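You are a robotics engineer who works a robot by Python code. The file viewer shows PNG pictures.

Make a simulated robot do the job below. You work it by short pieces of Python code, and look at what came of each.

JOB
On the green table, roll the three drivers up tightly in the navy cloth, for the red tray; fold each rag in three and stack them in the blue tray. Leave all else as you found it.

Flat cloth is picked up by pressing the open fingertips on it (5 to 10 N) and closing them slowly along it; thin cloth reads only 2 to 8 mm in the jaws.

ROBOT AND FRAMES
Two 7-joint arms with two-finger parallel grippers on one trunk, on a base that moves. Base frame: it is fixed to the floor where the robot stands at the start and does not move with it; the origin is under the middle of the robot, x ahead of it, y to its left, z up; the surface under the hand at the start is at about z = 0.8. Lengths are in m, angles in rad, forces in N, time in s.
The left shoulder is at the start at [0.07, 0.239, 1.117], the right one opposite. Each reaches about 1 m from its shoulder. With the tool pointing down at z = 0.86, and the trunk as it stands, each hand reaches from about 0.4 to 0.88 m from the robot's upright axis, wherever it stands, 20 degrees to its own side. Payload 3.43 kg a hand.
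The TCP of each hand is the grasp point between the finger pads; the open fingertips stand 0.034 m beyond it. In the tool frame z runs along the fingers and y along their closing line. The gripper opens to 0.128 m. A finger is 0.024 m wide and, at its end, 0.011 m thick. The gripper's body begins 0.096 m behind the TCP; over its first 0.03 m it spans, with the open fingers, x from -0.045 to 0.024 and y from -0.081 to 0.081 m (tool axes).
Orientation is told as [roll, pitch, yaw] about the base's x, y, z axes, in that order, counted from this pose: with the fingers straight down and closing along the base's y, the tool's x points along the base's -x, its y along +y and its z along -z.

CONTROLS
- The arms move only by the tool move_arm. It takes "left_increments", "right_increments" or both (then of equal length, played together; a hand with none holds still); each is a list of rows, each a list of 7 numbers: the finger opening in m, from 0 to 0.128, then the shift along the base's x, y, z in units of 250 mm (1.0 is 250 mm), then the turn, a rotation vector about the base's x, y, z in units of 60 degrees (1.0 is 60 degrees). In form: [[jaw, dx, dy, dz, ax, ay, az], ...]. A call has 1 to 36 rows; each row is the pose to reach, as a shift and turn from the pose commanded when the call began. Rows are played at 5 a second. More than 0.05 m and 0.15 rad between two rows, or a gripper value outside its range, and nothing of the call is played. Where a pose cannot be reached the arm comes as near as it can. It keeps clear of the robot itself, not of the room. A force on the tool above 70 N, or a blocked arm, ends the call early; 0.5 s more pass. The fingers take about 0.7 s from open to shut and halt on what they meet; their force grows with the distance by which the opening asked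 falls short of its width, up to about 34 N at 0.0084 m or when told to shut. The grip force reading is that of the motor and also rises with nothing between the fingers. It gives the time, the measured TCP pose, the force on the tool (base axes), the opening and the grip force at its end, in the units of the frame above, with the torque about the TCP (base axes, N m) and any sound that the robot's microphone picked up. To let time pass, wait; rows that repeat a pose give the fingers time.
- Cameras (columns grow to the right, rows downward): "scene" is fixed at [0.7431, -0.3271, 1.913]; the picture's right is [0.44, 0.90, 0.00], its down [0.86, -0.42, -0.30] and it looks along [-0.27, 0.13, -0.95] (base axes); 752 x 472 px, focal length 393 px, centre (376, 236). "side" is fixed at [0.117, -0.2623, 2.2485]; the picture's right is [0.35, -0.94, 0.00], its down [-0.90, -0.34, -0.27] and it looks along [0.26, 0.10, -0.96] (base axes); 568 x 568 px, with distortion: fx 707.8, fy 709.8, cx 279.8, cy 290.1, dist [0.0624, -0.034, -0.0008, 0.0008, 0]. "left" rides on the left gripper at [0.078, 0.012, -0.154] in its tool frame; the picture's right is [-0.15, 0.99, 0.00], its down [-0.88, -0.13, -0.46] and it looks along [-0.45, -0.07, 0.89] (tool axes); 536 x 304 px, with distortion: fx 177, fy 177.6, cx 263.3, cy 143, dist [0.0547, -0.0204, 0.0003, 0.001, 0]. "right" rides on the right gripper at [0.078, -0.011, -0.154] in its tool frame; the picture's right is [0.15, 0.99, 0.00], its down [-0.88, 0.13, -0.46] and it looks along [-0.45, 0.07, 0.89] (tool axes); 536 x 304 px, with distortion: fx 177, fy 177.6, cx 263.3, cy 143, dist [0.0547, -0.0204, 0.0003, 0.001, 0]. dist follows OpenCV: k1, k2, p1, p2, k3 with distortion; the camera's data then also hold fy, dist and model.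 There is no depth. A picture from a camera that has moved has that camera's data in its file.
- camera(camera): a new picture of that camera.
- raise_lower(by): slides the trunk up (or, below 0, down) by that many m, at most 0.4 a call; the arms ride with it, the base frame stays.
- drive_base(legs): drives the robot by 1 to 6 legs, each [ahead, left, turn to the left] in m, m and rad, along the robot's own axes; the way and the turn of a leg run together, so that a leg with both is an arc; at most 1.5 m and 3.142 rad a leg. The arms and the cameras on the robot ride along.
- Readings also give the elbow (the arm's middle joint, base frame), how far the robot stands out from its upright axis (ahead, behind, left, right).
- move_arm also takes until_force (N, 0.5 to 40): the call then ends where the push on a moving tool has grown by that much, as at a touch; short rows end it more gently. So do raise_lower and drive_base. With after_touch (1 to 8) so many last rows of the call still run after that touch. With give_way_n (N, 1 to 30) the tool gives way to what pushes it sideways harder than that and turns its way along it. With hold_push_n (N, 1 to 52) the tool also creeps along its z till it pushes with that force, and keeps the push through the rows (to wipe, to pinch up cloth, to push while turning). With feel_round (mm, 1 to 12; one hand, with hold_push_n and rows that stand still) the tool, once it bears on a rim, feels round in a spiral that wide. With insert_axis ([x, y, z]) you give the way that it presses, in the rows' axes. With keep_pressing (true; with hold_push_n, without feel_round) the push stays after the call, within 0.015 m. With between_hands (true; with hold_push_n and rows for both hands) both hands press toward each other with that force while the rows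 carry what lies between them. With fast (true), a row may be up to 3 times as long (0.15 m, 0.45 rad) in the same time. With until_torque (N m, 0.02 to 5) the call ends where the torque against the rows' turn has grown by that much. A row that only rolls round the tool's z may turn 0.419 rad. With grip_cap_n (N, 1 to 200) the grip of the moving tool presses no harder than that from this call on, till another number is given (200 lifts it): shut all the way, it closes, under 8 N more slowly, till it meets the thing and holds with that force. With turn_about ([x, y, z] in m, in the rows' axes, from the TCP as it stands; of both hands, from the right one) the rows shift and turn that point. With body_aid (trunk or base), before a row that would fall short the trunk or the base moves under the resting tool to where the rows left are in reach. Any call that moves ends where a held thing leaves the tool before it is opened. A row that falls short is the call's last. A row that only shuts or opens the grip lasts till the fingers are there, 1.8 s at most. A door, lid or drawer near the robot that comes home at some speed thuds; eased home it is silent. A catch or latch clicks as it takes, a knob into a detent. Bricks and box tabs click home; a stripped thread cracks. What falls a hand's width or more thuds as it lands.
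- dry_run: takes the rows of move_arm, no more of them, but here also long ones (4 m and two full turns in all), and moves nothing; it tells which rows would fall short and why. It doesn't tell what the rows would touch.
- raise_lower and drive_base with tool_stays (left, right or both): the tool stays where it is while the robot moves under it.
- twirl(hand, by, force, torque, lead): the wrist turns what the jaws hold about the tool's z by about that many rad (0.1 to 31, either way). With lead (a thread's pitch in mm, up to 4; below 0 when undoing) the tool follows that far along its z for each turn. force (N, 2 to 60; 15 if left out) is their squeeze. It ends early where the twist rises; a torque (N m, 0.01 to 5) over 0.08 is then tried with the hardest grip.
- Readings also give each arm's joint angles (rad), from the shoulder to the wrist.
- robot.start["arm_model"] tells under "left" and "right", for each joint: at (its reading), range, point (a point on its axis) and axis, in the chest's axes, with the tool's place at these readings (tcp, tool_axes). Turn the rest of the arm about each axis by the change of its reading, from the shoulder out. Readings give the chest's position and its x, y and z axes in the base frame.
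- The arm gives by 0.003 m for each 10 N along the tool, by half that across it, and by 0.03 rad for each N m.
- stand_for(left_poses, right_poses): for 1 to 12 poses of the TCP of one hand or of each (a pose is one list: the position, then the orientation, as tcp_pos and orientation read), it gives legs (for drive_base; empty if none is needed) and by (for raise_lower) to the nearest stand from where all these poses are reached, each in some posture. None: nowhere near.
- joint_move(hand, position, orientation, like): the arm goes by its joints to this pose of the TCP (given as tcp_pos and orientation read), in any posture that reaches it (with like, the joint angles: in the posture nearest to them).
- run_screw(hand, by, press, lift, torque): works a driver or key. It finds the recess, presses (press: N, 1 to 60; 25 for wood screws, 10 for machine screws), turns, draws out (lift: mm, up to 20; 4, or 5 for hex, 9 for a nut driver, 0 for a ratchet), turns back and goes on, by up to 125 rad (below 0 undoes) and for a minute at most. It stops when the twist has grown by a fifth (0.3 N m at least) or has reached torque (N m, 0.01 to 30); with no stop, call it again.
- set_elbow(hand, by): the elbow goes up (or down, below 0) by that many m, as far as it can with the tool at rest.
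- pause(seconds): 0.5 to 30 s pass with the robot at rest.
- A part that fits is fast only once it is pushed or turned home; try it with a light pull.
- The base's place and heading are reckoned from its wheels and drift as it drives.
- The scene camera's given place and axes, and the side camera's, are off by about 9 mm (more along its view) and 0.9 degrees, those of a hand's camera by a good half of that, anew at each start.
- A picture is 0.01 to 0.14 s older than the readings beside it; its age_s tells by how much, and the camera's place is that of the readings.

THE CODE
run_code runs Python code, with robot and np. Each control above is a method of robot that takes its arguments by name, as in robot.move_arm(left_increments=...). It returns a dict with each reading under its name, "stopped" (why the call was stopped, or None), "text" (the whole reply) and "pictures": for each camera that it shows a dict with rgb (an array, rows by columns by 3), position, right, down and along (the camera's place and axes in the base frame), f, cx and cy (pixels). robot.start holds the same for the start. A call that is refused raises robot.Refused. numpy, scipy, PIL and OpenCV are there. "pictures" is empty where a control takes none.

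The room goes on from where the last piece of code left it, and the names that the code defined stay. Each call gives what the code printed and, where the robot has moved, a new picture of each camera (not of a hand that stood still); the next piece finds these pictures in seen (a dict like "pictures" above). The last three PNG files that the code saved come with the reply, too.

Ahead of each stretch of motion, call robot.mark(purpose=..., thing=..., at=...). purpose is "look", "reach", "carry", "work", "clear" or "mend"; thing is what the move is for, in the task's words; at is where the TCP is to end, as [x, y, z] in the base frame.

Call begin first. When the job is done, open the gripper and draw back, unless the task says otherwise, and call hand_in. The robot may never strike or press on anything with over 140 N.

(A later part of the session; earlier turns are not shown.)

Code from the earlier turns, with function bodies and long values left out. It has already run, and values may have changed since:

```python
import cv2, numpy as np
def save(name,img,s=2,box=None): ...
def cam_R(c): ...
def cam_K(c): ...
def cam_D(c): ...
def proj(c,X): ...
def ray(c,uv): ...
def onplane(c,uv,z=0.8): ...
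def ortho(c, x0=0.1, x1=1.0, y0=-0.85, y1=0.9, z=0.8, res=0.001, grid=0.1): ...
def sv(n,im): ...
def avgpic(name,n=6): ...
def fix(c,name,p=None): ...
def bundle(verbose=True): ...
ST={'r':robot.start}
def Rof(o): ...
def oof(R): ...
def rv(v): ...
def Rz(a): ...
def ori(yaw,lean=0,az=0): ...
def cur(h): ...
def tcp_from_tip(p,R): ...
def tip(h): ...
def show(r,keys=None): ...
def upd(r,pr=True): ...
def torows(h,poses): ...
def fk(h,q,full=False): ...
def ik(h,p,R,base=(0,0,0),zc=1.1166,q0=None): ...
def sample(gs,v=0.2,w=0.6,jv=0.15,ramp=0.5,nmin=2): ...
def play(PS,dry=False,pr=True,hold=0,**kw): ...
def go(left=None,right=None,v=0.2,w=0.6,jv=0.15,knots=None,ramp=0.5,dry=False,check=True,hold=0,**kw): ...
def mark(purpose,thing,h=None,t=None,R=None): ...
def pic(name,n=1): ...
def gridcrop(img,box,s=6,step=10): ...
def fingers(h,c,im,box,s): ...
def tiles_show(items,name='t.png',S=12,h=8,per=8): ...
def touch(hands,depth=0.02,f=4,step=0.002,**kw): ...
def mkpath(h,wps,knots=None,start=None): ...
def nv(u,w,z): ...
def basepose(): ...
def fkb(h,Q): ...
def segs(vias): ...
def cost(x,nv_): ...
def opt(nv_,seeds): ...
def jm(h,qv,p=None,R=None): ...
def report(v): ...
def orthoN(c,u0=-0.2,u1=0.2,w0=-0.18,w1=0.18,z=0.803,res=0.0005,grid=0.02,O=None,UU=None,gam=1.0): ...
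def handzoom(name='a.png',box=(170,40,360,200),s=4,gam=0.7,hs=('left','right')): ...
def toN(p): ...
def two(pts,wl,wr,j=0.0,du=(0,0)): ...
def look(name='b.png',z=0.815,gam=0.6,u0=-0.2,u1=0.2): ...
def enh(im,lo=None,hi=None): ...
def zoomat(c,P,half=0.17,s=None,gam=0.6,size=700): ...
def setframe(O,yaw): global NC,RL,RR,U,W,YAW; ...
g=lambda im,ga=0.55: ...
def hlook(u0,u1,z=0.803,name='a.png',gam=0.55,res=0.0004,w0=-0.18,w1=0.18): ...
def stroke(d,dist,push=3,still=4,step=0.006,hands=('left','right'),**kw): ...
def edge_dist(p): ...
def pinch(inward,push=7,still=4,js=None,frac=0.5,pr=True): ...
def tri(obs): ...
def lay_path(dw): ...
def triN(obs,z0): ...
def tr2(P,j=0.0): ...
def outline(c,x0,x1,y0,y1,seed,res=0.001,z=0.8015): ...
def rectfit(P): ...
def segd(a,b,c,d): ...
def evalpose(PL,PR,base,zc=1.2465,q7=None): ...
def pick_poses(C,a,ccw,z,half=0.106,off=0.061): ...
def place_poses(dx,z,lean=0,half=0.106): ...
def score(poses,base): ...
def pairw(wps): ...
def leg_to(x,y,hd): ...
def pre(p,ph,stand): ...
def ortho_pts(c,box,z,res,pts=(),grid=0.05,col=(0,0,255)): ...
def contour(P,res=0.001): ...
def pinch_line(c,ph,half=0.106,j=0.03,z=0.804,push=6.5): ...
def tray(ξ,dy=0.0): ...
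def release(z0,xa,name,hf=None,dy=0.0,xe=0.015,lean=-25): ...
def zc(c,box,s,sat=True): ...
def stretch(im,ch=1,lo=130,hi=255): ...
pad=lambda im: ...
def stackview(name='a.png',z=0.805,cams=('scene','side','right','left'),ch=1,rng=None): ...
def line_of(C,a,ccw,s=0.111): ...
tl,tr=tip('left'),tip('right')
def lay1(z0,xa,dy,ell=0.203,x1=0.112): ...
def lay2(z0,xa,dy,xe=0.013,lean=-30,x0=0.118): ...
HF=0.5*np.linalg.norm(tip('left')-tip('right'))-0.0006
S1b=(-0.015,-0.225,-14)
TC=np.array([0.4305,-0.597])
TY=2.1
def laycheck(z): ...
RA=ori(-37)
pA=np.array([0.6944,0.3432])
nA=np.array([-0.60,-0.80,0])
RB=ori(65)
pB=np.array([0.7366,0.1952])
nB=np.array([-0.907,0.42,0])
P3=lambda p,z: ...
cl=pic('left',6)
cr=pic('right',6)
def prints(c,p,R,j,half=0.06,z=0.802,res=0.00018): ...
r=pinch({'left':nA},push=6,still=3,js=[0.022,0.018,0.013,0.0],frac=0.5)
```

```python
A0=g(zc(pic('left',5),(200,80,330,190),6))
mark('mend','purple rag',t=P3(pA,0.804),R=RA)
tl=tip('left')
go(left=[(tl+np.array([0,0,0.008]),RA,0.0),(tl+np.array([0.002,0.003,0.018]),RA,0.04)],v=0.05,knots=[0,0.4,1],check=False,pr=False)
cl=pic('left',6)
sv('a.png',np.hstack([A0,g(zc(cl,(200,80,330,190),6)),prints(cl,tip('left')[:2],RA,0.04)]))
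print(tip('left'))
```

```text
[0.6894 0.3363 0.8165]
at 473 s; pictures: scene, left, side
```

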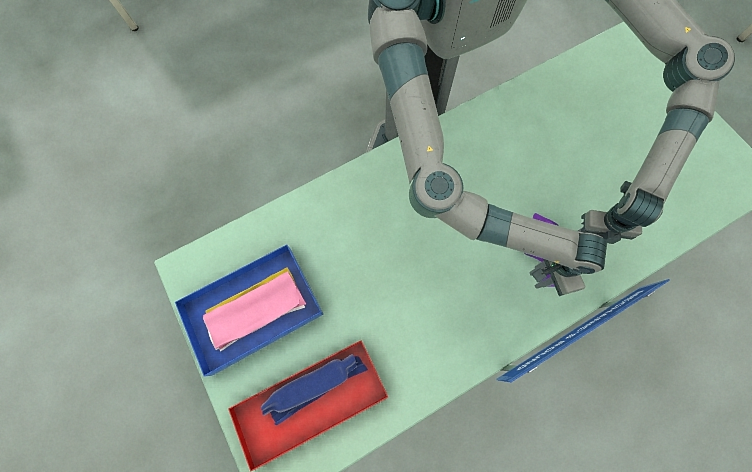

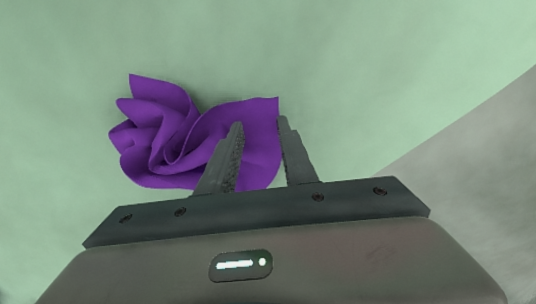

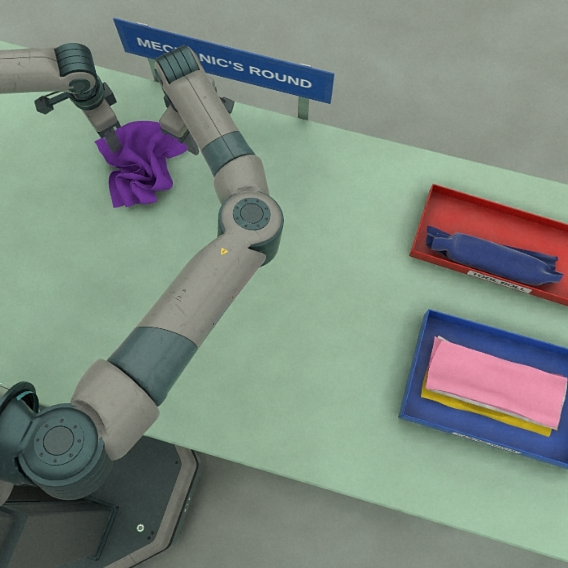

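```python
sv('a.png',np.hstack([A0,g(zc(cl,(200,80,330,190),6)),prints(cl,tip('left')[:2],RA,0.04)])) if False else None
im=prints(cl,tip('left')[:2],RA,0.04); print(A0.shape,im.shape)
sv('a.png',np.hstack([A0[:660],im[:660]]))
```

```text
(660, 780, 3) (660, 660, 3)
at 473 s; pictures: a.png
```

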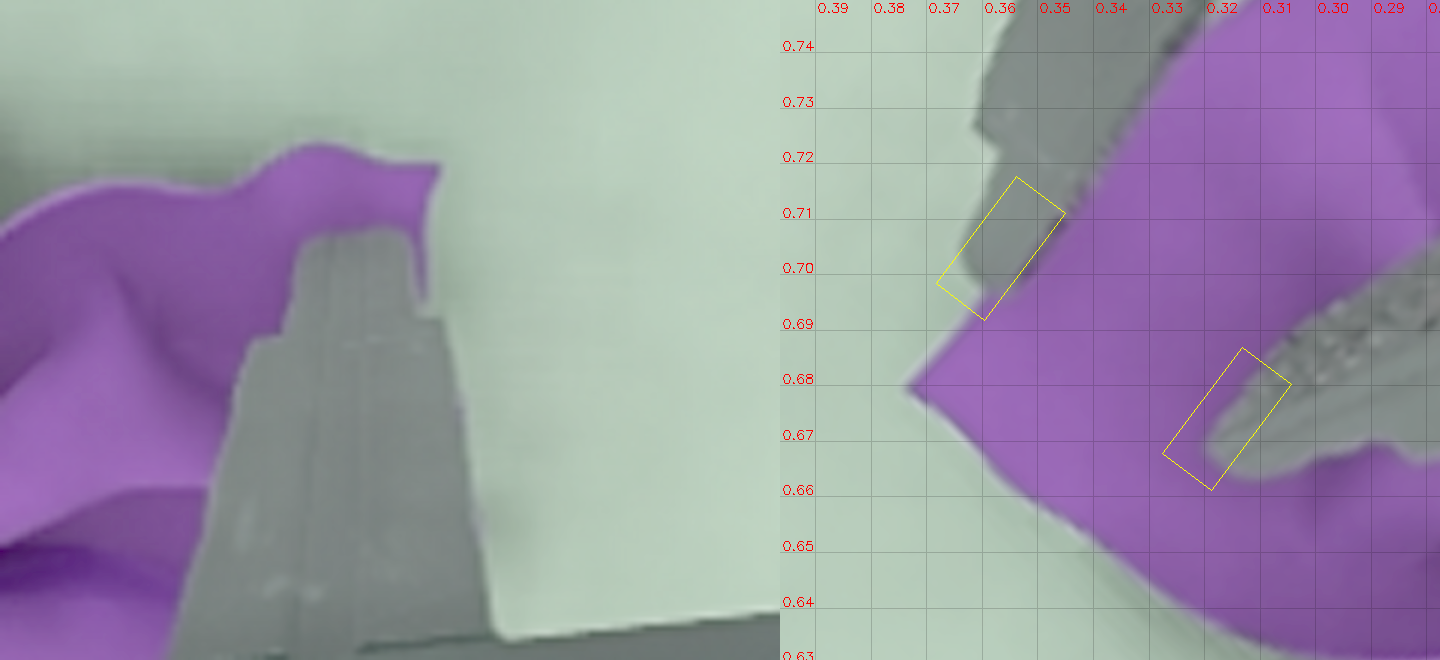

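```python
pA=np.array([0.6812,0.3387])
go(left=[(P3(pA,0.804),RA,0.04)],v=0.05,pr=False,check=False)
r=pinch({'left':nA},push=5,still=3,js=[0.036,0.032,0.028,0.023,0.018,0.013,0.0],frac=0.35)
sv('a.png',g(zc(pic('left',5),(170,70,330,200),6)))
```

```text
stopped: None clock 477.2
left tip [0.674  0.3288 0.8015] ori [  0.2  -0.3 -36.8] F [0.4, 1.3, 5.5] w 0.0025 gf 33.8 q [1.433, 0.248, -1.84, 1.246, 1.527, -1.237, 0.387] elb [0.474, 0.584, 1.184]
right tip [0.7197 0.1365 0.8605] ori [ 0.   0.3 77.9] F [0.2, 0.3, 0.0] w 0.0252 gf 0.0 q [1.37, 0.34, -1.517, 1.152, 1.396, -1.484, -0.552] elb [0.46, -0.082, 1.17]
left joints allow a turn about the tool's z of: [3.316, -2.618] | trunk travel left (down, up): [-0.727, 0.213] | robot x, y, heading: [-0.0155, 0.2737, -0.003] | stands out: [0.8, 0.3, 0.4, 0.43] | chest position: [-0.0091, 0.2724, 1.2504]
at 477 s; pictures: scene, left, side, a.png
```

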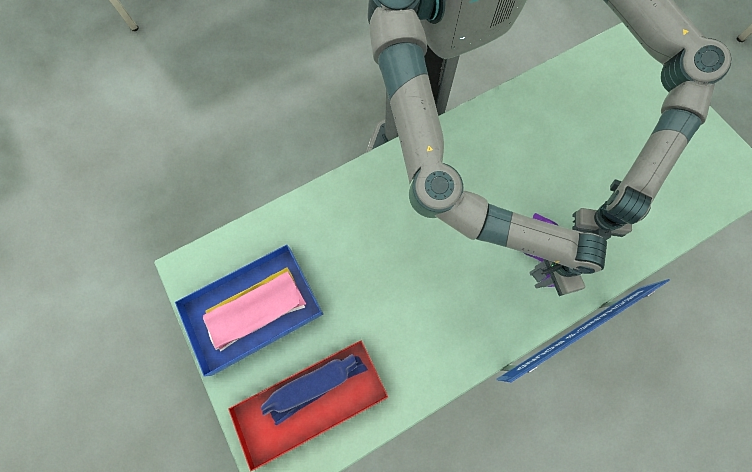

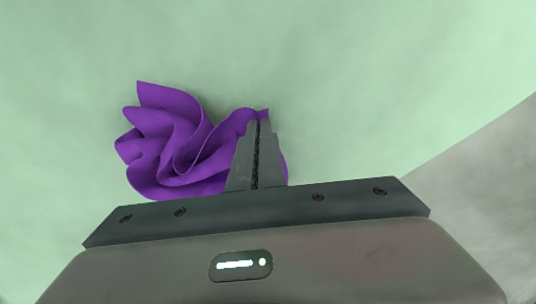

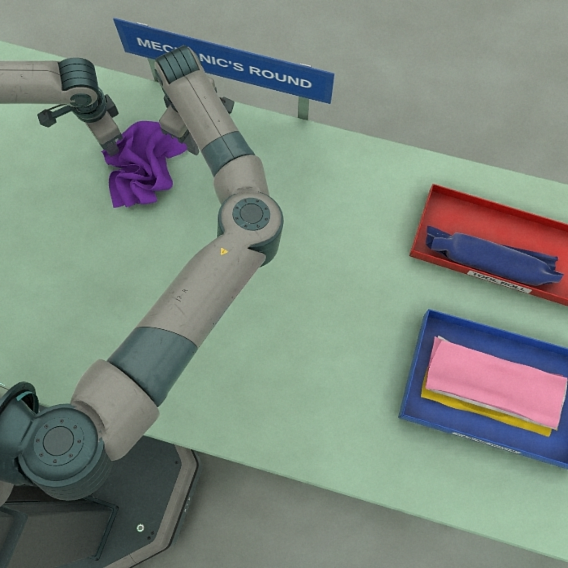

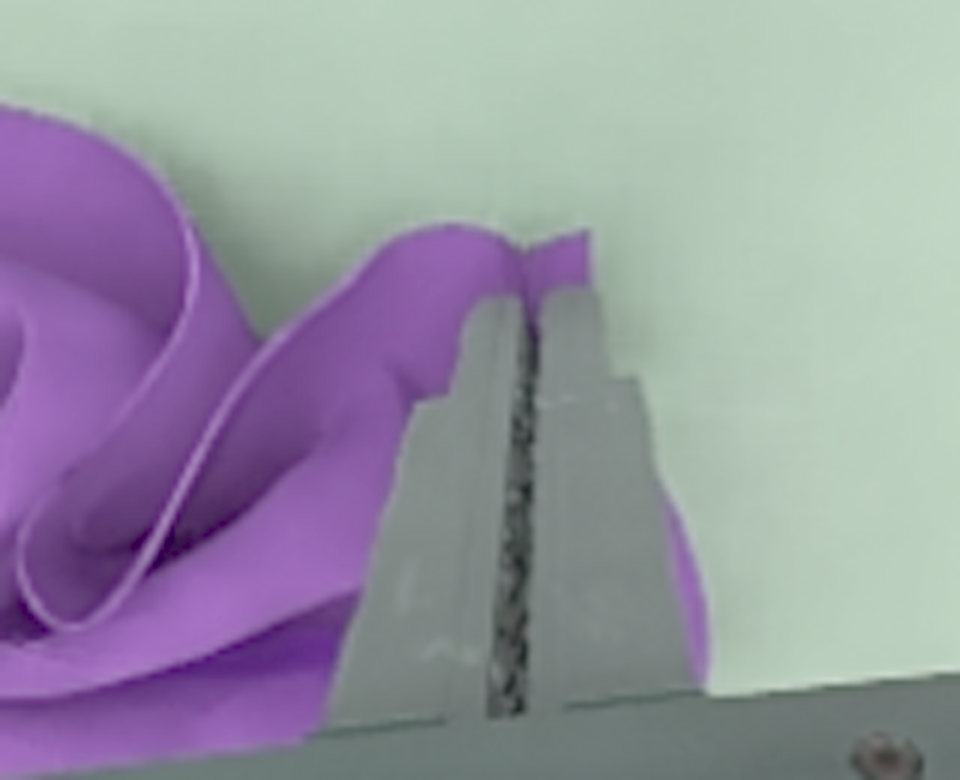

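```python
import inspect
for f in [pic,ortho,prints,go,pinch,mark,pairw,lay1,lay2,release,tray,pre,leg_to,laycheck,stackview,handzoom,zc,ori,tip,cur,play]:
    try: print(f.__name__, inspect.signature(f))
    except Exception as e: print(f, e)
print(tip('left'),tip('right'))
print(pA,pB,nA,nB)
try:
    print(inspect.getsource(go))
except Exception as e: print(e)
```

```text
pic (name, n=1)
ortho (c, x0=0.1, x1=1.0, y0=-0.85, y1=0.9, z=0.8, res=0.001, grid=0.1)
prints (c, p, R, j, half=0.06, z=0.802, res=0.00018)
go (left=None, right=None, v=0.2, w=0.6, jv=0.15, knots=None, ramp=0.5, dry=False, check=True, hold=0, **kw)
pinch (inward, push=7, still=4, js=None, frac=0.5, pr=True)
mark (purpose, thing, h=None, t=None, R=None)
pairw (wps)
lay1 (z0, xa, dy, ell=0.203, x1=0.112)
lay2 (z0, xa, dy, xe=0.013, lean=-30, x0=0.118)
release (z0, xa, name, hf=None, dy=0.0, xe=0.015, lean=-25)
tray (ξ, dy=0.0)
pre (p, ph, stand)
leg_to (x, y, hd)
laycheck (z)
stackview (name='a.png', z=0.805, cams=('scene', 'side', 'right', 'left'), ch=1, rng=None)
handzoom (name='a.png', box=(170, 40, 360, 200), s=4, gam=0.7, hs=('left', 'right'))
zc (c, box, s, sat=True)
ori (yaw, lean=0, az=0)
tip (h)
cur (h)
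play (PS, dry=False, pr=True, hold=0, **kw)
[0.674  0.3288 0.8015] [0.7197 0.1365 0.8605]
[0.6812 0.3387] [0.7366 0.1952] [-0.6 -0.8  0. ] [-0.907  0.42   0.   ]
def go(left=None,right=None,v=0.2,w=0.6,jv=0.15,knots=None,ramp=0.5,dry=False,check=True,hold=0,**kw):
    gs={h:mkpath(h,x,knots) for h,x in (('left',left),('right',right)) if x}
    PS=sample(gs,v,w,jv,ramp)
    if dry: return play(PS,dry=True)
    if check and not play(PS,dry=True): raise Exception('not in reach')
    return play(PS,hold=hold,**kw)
at 477 s; pictures: none, as the robot has not moved
```

```python
from PIL import Image
cs={n:pic(n) for n in ['scene','side','left','right']}
ims=[Image.fromarray(cs[n]['rgb'].astype('uint8')) for n in cs]
W=Image.new('RGB',(1320,880))
W.paste(ims[0],(0,0));W.paste(ims[1],(752,0));W.paste(ims[2],(0,572));W.paste(ims[3],(540,572))
W.save('a.png')
```

```text
at 477 s; pictures: a.png
```

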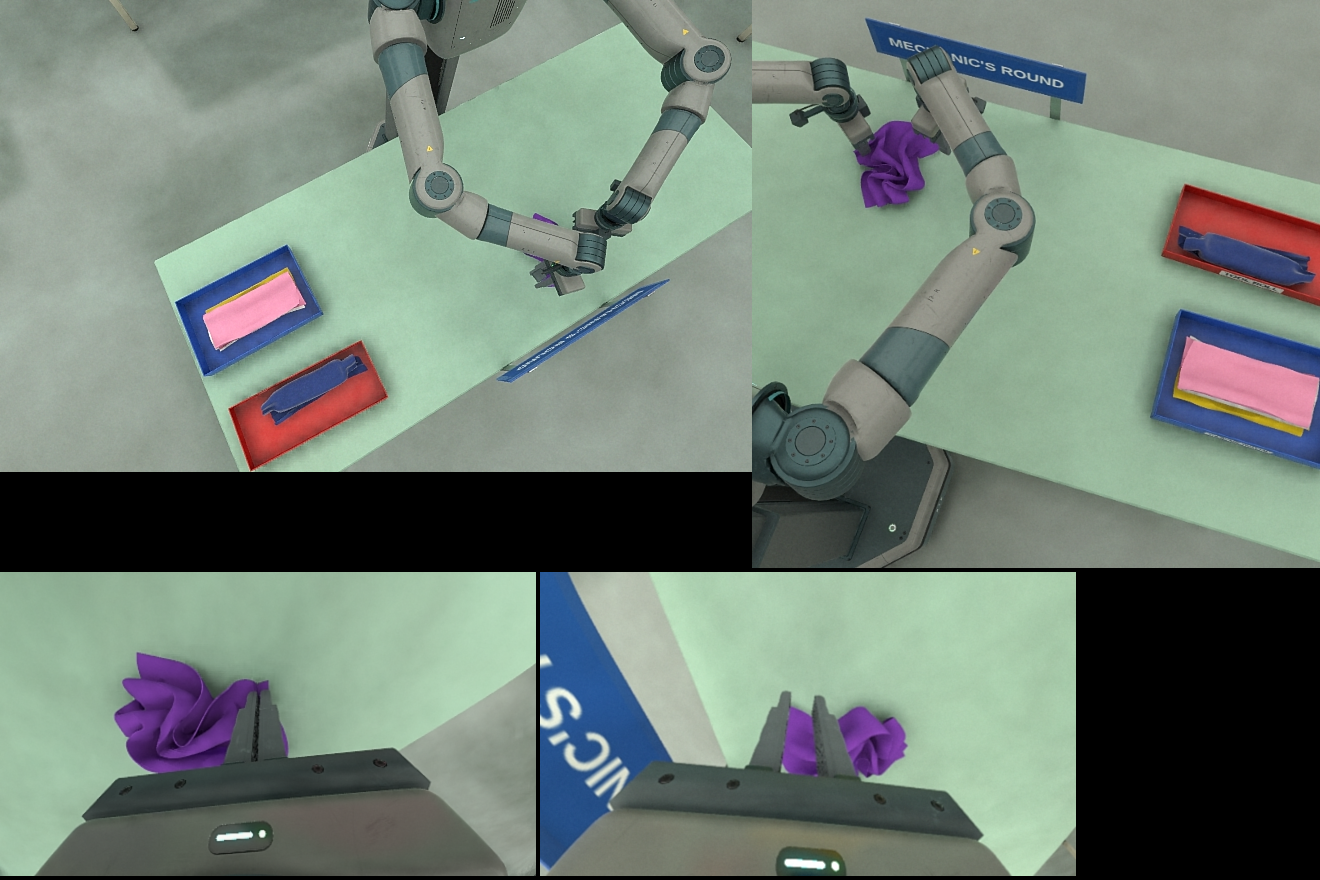

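```python
cR=pic('right',4); cL=pic('left',4); cS=pic('side',4)
B=np.array([0.742,0.164]); tB=np.array([0.42,0.907]); nB2=np.array([-0.907,0.42])
pB=B+tB*0.022+nB2*0.025; print(pB)
a=prints(cR,pB,RB,0.04,z=0.804); 
b=g(ortho(cS,0.5,0.82,0.1,0.42,0.805,0.00048,0.02))[:660,:660]
sv('a.png',np.hstack([a,b]))
sv('b.png',np.hstack([g(ortho(c,0.5,0.82,0.1,0.42,0.805,0.00048,0.02))[:660,:660] for c in (cL,cR)]))
print(RB.round(3)); print(cur('right')[1].round(3)); print(ST['r']['text'])
```

```text
[0.7286 0.1945]
[[-0.423 -0.906  0.   ]
 [-0.906  0.423  0.   ]
 [ 0.     0.    -1.   ]]
[[-0.209 -0.978 -0.001]
 [-0.978  0.209 -0.005]
 [ 0.005  0.    -1.   ]]
clock: 477.2
left_tcp_pos: [0.6738, 0.3288, 0.8355]
left_orientation: [0.003, -0.005, -0.642]
left_ft_force: [0.4, 1.3, 5.5]
left_mean force: [0.07, 1.05, 4.92]
left_ft_torque: [0.0, -0.13, 0.0]
left_width: 0.0025
left_gripper_force: 33.8
left_joint angles: [1.433, 0.248, -1.84, 1.246, 1.527, -1.237, 0.387]
left_elbow: [0.474, 0.584, 1.184]
right_tcp_pos: [0.7197, 0.1367, 0.8945]
right_orientation: [0.0, 0.005, 1.36]
right_ft_force: [0.2, 0.3, 0.0]
right_mean force: [-0.03, 0.2, 0.22]
right_ft_torque: [-0.07, 0.04, -0.02]
right_width: 0.0252
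right_gripper_force: 0.0
right_joint angles: [1.37, 0.34, -1.517, 1.152, 1.396, -1.484, -0.552]
right_elbow: [0.46, -0.082, 1.17]
left joints allow a turn about the tool's z of: [3.316, -2.618]
trunk travel left (down, up): [-0.727, 0.213]
robot x, y, heading: [-0.0155, 0.2737, -0.003]
stands out: [0.8, 0.3, 0.4, 0.43]
chest position: [-0.0091, 0.2724, 1.2504]
chest axes: [[1.0, -0.0046, -0.0047], [0.0046, 1.0, 0.0002], [0.0047, -0.0002, 1.0]]
at 477 s; pictures: a.png, b.png
```

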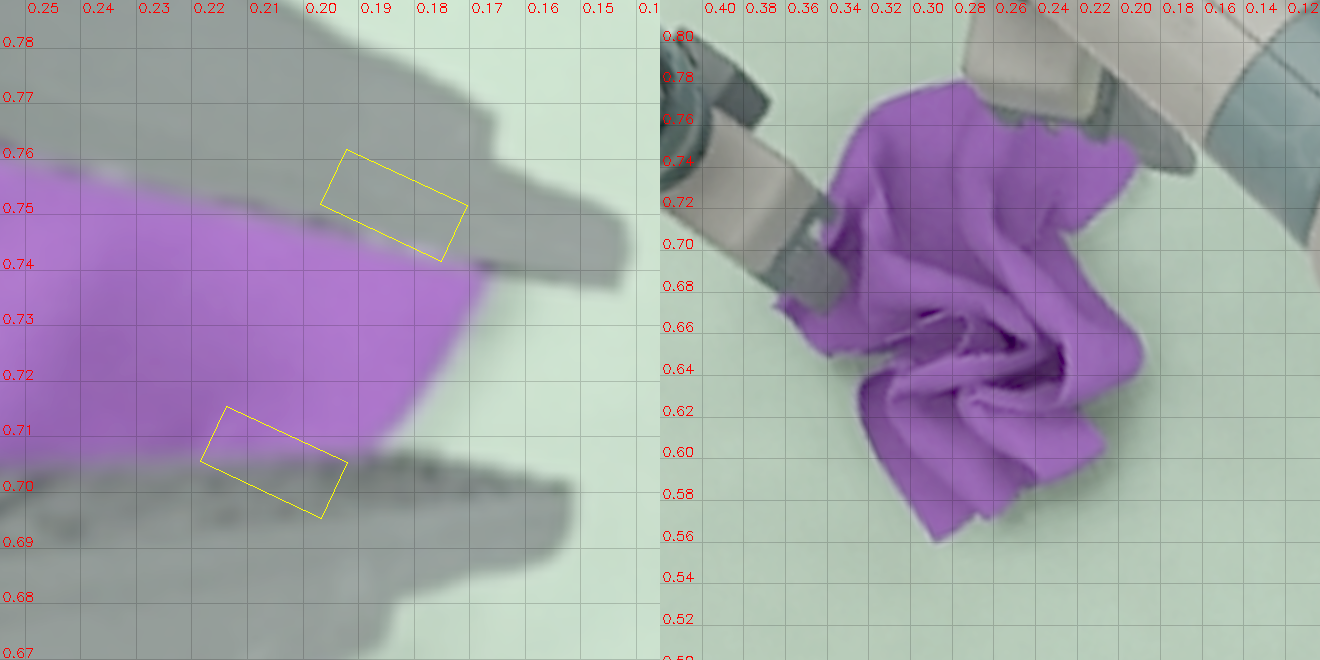

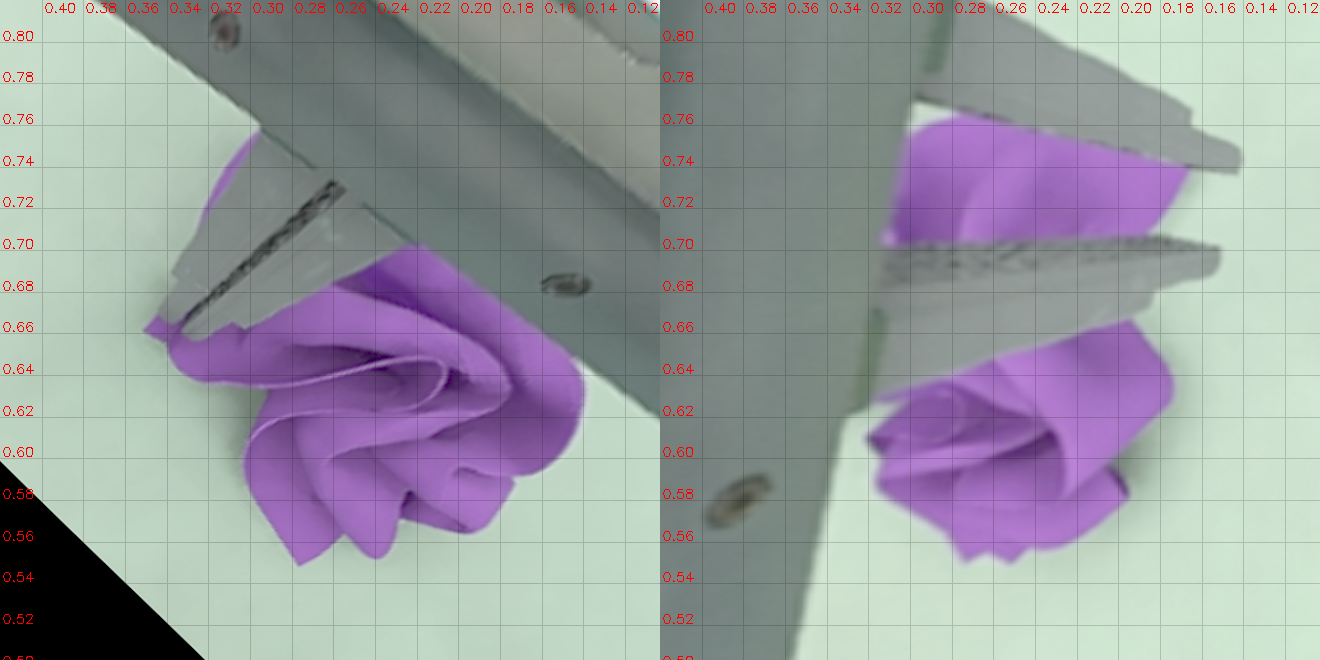

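```python
B=np.array([0.741,0.167]); pB=B+tB*0.021+nB2*0.027; print(pB)
mark('reach','purple rag',t=P3(pB,0.8015),R=RB)
r=go(left=[(np.array([0.680,0.338,0.818]),ori(-48),0),(np.array([0.70,0.364,0.83]),ori(-75),0)],
     right=[(P3(pB+np.array([0,-0.035]),0.852),ori(72),0.034),(P3(pB,0.826),RB,0.038)],v=0.1,w=0.5)
cR=pic('right',4); cL=pic('left',4); cS=pic('side',4)
sv('a.png',np.hstack([prints(cR,pB,RB,0.038,z=0.803),g(ortho(cL,0.5,0.82,0.1,0.42,0.805,0.00048,0.02))[:660,:660]]))
sv('b.png',np.hstack([g(ortho(c,0.5,0.82,0.1,0.42,0.805,0.00048,0.02))[:660,:660] for c in (cS,cR)]))
```

```text
[0.7253 0.1974]
dry 10 every row is in reach
stopped: None clock 479.8
left tip [0.6997 0.3646 0.8274] ori [ -0.2   0.1 -75. ] F [-0.9, -0.2, 0.1] w 0.0025 gf 33.8 q [1.452, 0.29, -1.789, 1.189, 1.555, -1.293, -0.391] elb [0.472, 0.602, 1.194]
right tip [0.7251 0.1978 0.8256] ori [ 0.   0.  65.2] F [0.1, 0.1, 0.1] w 0.0384 gf 0.1 q [1.319, 0.201, -1.506, 1.012, 1.349, -1.449, -0.325] elb [0.467, -0.022, 1.146]
left joints allow a turn about the tool's z of: [2.443, -3.316] | right joints allow a turn about the tool's z of: [3.316, -2.618] | trunk travel left (down, up): [-0.727, 0.213] | robot x, y, heading: [-0.0155, 0.2737, -0.003] | stands out: [0.81, 0.3, 0.41, 0.37] | chest position: [-0.0084, 0.2728, 1.2504]
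at 480 s; pictures: scene, right, left, side, a.png, b.png
```

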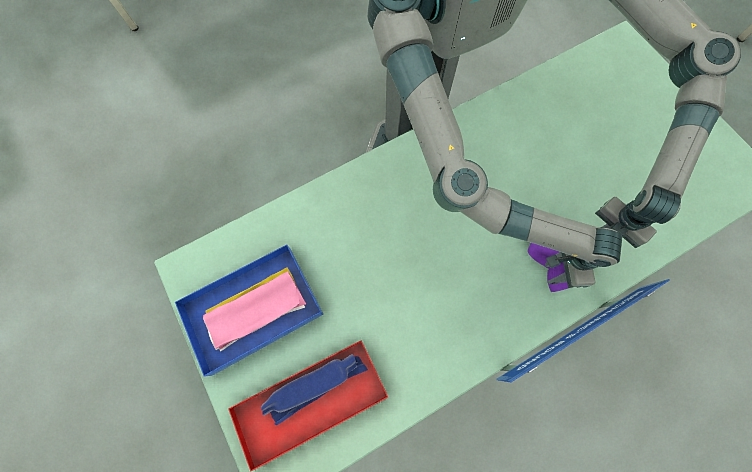

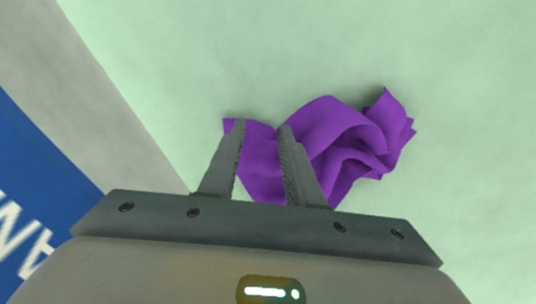

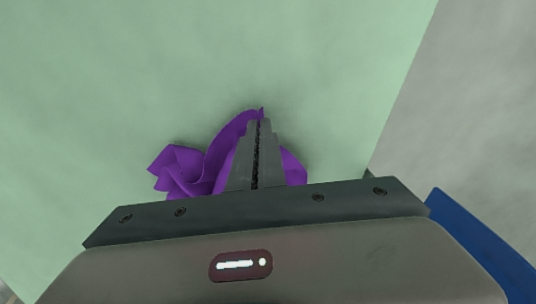

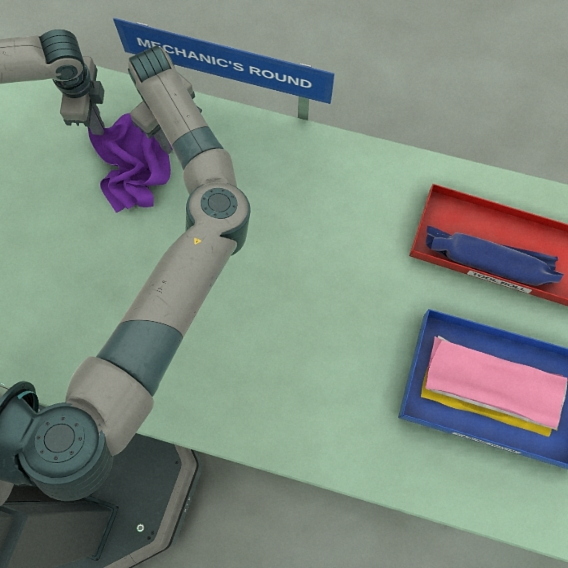

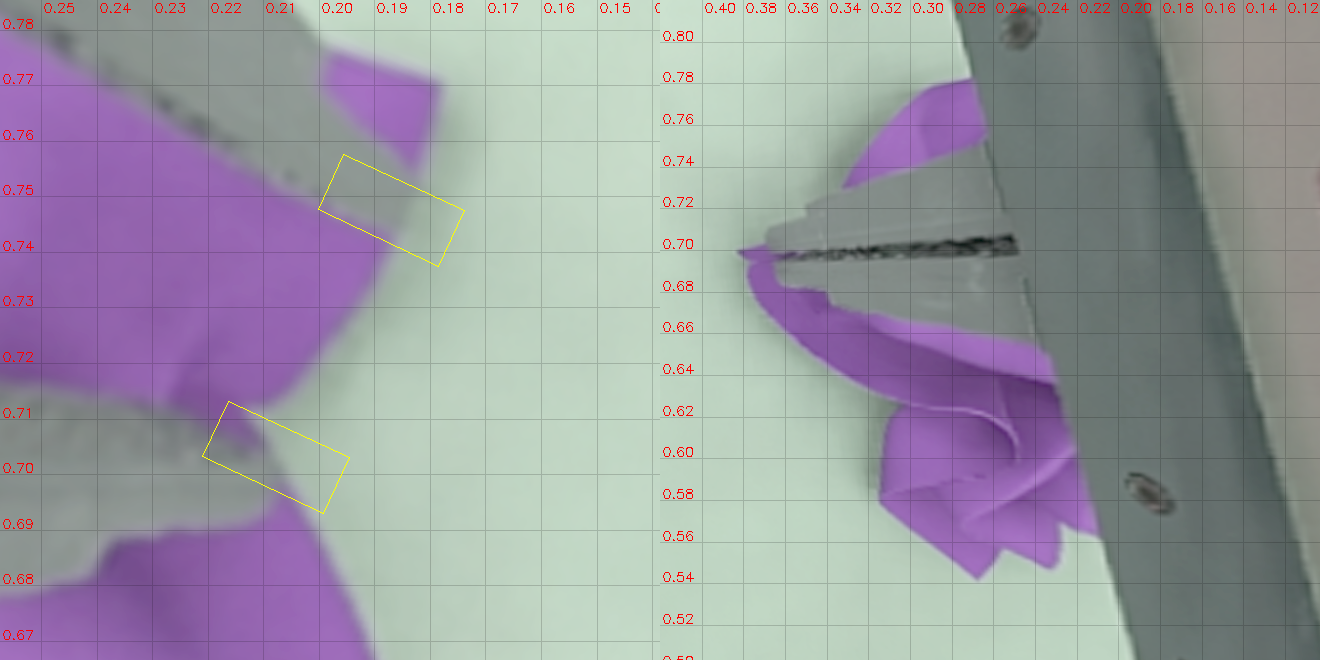

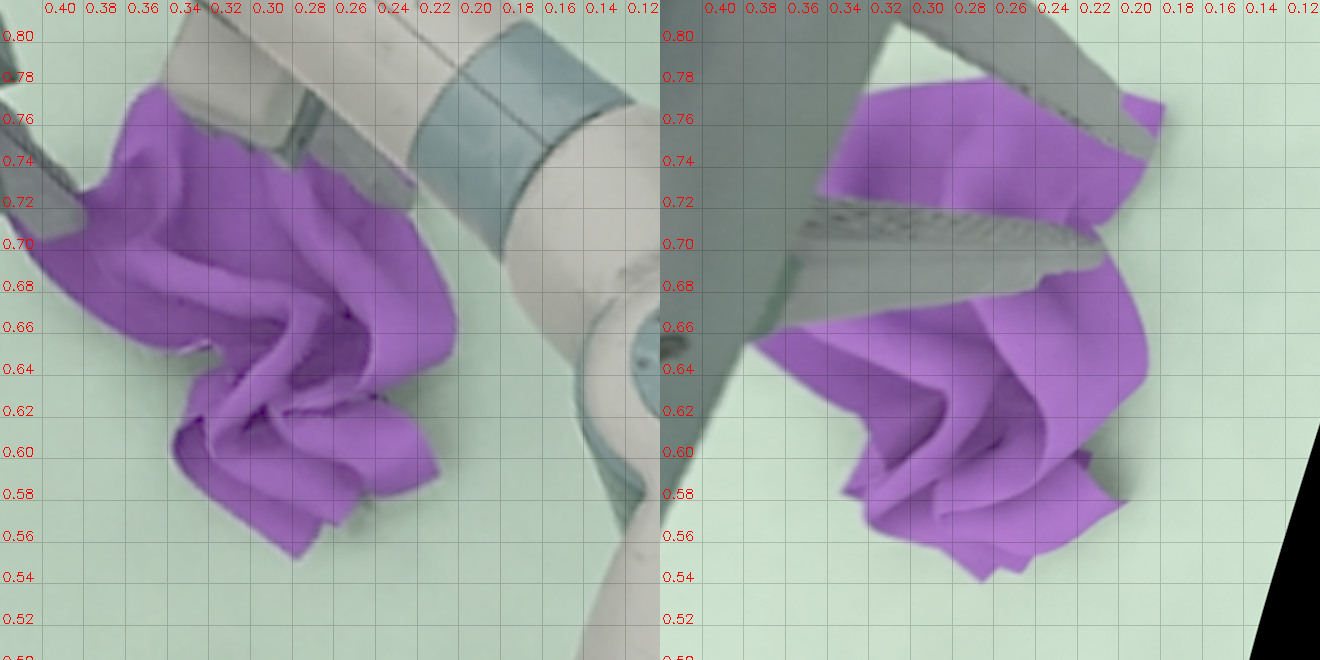

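```python
B=np.array([0.770,0.178]); tB=np.array([0.2,0.98]); nB2=np.array([-0.98,0.2]); pB=B+tB*0.024+nB2*0.0265; RB=ori(78); print(pB)
sv('c.png',prints(cR,pB,RB,0.038,z=0.803))
mark('reach','purple rag',t=P3(pB,0.8015),R=RB)
r=go(right=[(P3(pB+np.array([-0.003,-0.001]),0.82),ori(76),0.038),(P3(pB,0.805),RB,0.038)],v=0.06,w=0.4)
cR=pic('right',4)
sv('a.png',prints(cR,pB,RB,0.038,z=0.803))
```

```text
[0.7488 0.2068]
dry 7 every row is in reach
stopped: None clock 481.8
left tip [0.6999 0.3647 0.8272] ori [ -0.3   0.  -75. ] F [-1.3, -0.3, -0.2] w 0.0025 gf 33.6 q [1.45, 0.29, -1.789, 1.187, 1.557, -1.295, -0.393] elb [0.472, 0.601, 1.194]
right tip [0.7495 0.2073 0.8044] ori [-0.1 -0.2 77.8] F [-0.4, 0.3, 0.3] w 0.0384 gf 0.1 q [1.302, 0.105, -1.504, 0.796, 1.349, -1.405, -0.661] elb [0.468, 0.018, 1.139]
right joints allow a turn about the tool's z of: [3.665, -2.269] | trunk travel left (down, up): [-0.727, 0.213] | robot x, y, heading: [-0.0155, 0.2737, -0.003] | stands out: [0.83, 0.3, 0.41, 0.33] | chest position: [-0.0083, 0.273, 1.2504]
at 482 s; pictures: scene, right, side, c.png, a.png
```

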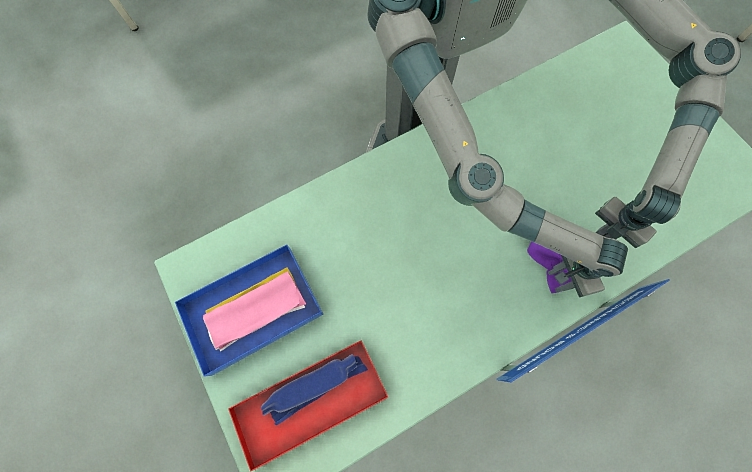

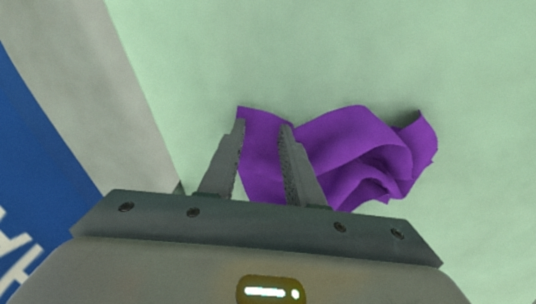

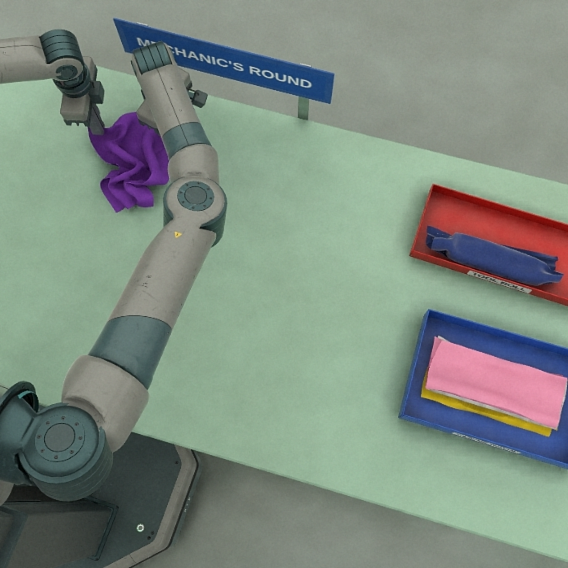

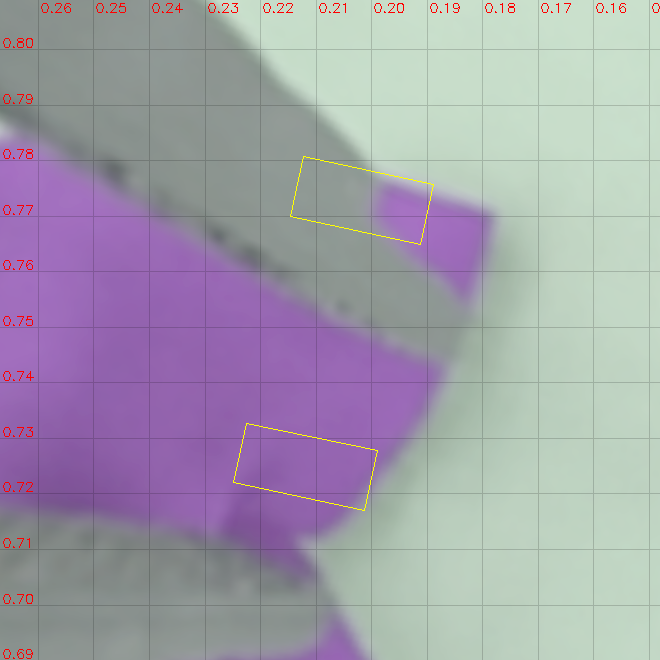

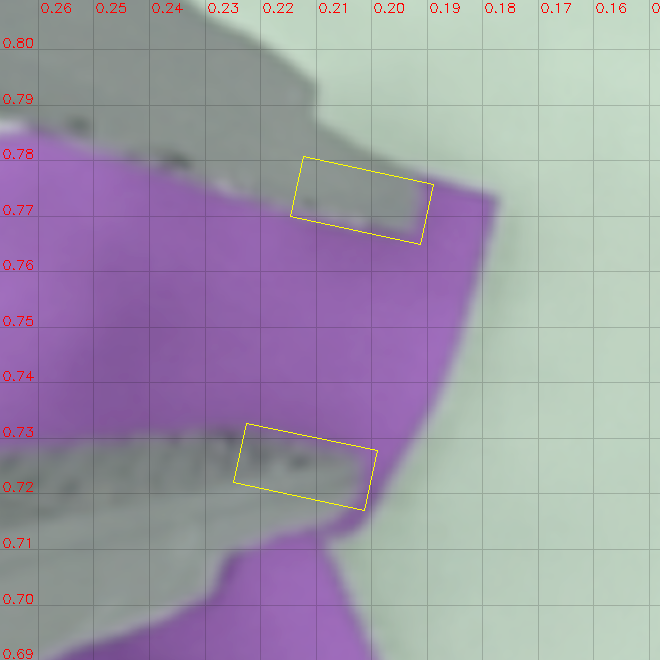

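```python
r=pinch({'right':np.array([-0.98,0.2,0])},push=5,js=[0.034,0.030,0.026,0.022,0.018,0.013,0.0],frac=0.25)
handzoom()
```

```text
stopped: None clock 484.9
left tip [0.6995 0.3647 0.8275] ori [ -0.2   0.  -75. ] F [-1.0, -0.1, 0.0] w 0.0025 gf 34.3 q [1.45, 0.29, -1.789, 1.187, 1.557, -1.295, -0.393] elb [0.472, 0.601, 1.193]
right tip [0.7415 0.2088 0.8022] ori [ 0.3 -0.2 77.9] F [1.2, 1.2, 5.9] w 0.0025 gf 34.0 q [1.295, 0.119, -1.499, 0.836, 1.344, -1.41, -0.641] elb [0.467, 0.013, 1.136]
right joints allow a turn about the tool's z of: [3.665, -2.269] | trunk travel left (down, up): [-0.727, 0.213] | robot x, y, heading: [-0.0155, 0.2737, -0.003] | stands out: [0.83, 0.3, 0.41, 0.34] | chest position: [-0.009, 0.2731, 1.2504]
at 485 s; pictures: scene, right, side, a.png
```

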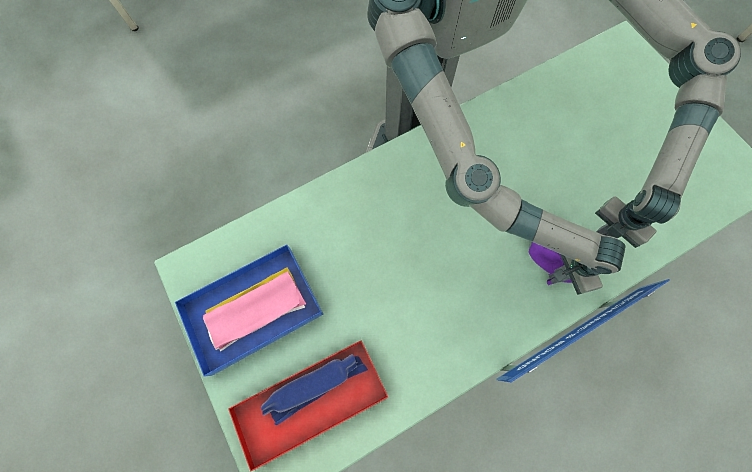

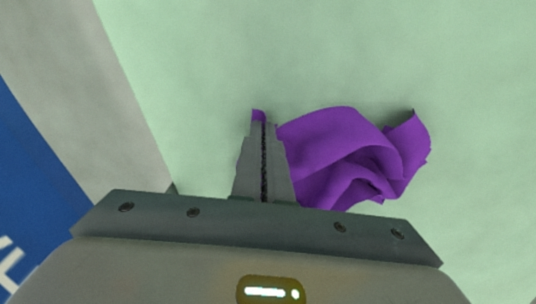

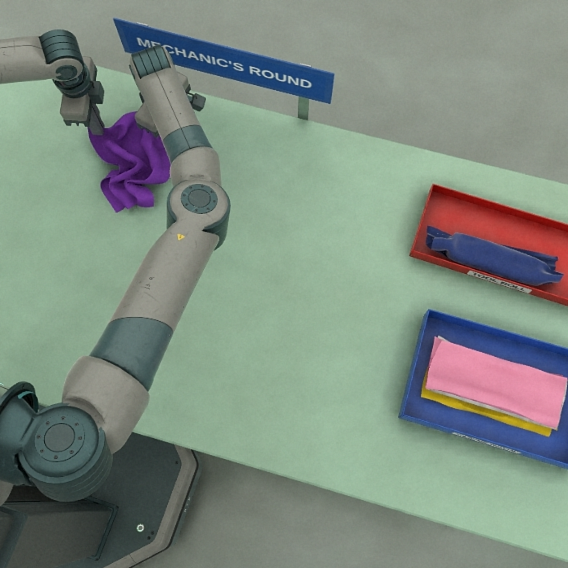

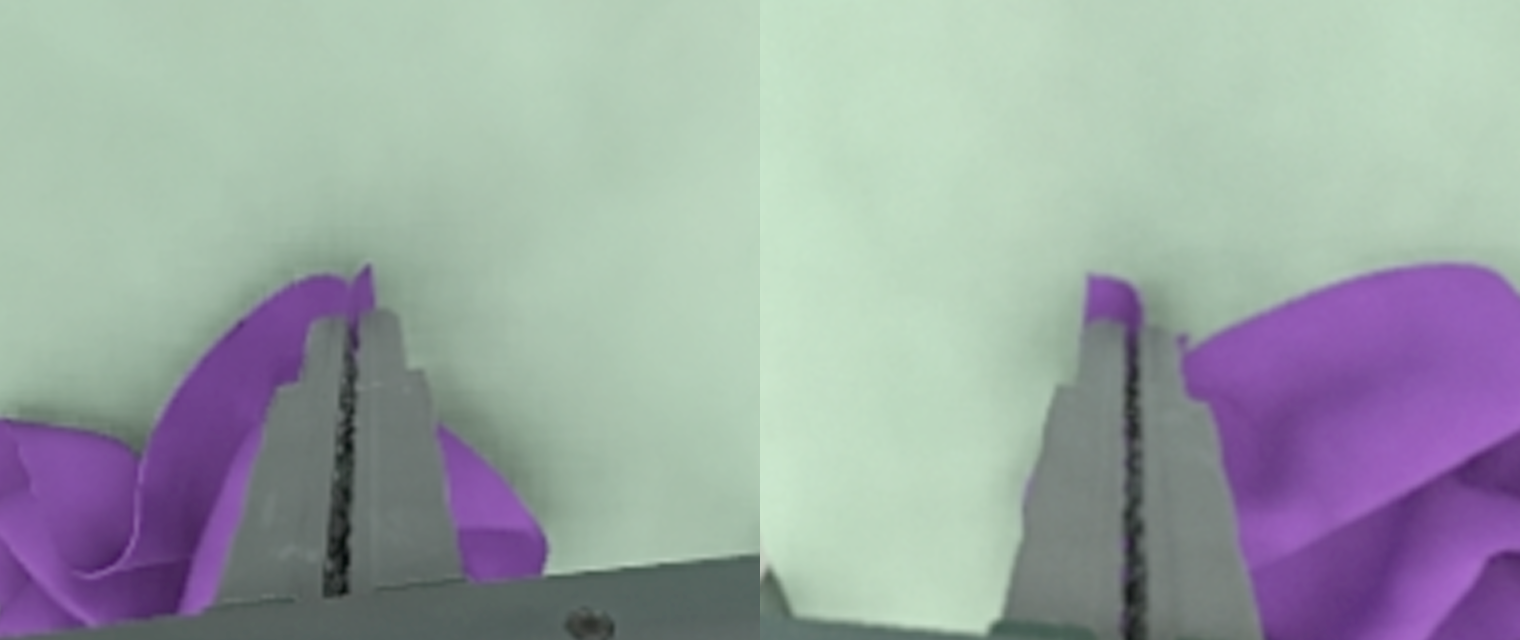

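```python
sv('a.png',np.vstack([ortho(pic(n,2),0.15,1.0,-0.3,0.9,0.8,0.0015,0.1) for n in ('scene','side')]))
print(S1b,TC,TY,HF)
```

```text
(-0.015, -0.225, -14) [ 0.4305 -0.597 ] 2.1 0.1052146038340506
at 485 s; pictures: a.png
```

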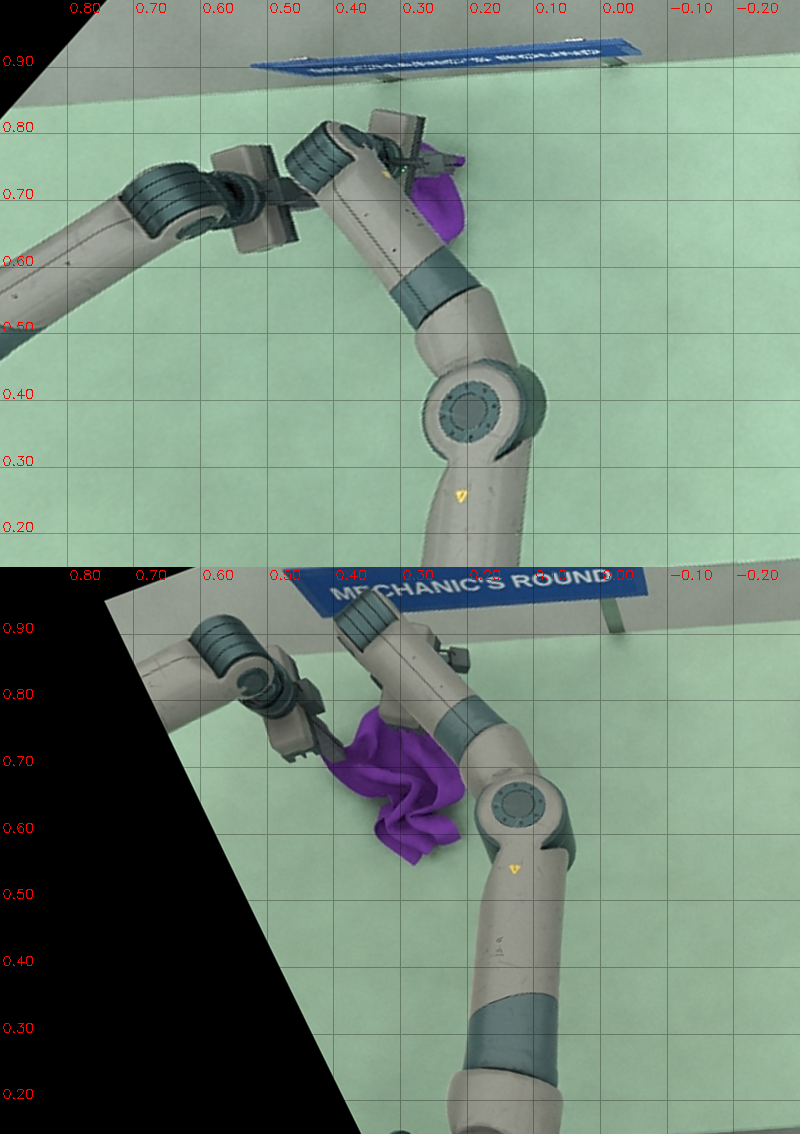

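```python
W=pairw([(0.712,0.286,0.855,103,0.087,0,0),(0.645,0.282,0.98,98,0.099,0,0),(0.52,0.277,1.11,93,0.104,0,0),(0.43,0.275,1.15,90,0.105,0,0)])
if go(**W,v=0.16,w=0.5,dry=True):
    p=W['right'][-1]; mark('work','purple rag',t=p[0],R=p[1])
    r=go(**W,v=0.16,w=0.5,check=False,ramp=0.9)
    handzoom(box=(130,20,400,220),s=2.8)
```

```text
dry 21 every row is in reach
stopped: None clock 490.1
left tip [0.4306 0.3793 1.1506] ori [ -0.2   0.2 -90.2] F [-0.4, -1.0, -0.4] w 0.0025 gf 34.0 q [2.009, 0.574, -1.566, 2.145, 2.011, -1.578, 0.005] elb [0.399, 0.715, 1.408]
right tip [0.43   0.1696 1.1481] ori [-0.1 -0.1 90.2] F [0.5, 1.1, 0.0] w 0.0025 gf 33.8 q [1.847, 0.545, -1.37, 2.145, 1.953, -1.719, 0.075] elb [0.42, -0.163, 1.357]
left joints allow a turn about the tool's z of: [3.142, -3.665] | right joints allow a turn about the tool's z of: [3.665, -3.142] | trunk travel left (down, up): [-0.727, 0.213] | robot x, y, heading: [-0.0155, 0.2737, -0.003] | stands out: [0.53, 0.3, 0.51, 0.51] | chest position: [-0.0101, 0.2727, 1.2467]
Traceback (most recent call last):
  File "code150", line 5, in <module>
    handzoom(box=(130,20,400,220),s=2.8)
    ~~~~~~~~^^^^^^^^^^^^^^^^^^^^^^^^^^^^
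  File "code34", line 15, in handzoom
    ims=[gridcrop(pic(h,2)['rgb'],box,s) for h in hs]
         ~~~~~~~~^^^^^^^^^^^^^^^^^^^^^^^
  File "code7", line 5, in gridcrop
    t=cv2.warpAffine(img,M,((box[2]-box[0])*s,(box[3]-box[1])*s),flags=cv2.INTER_CUBIC|cv2.WARP_INVERSE_MAP)
cv2.error: OpenCV(4.12.0) :-1: error: (-5:Bad argument) in function 'warpAffine'
> Overload resolution failed:
>  - Can't parse 'dsize'. Sequence item with index 0 has a wrong type
>  - Can't parse 'dsize'. Sequence item with index 0 has a wrong type
at 490 s; pictures: scene, right, left, side
```

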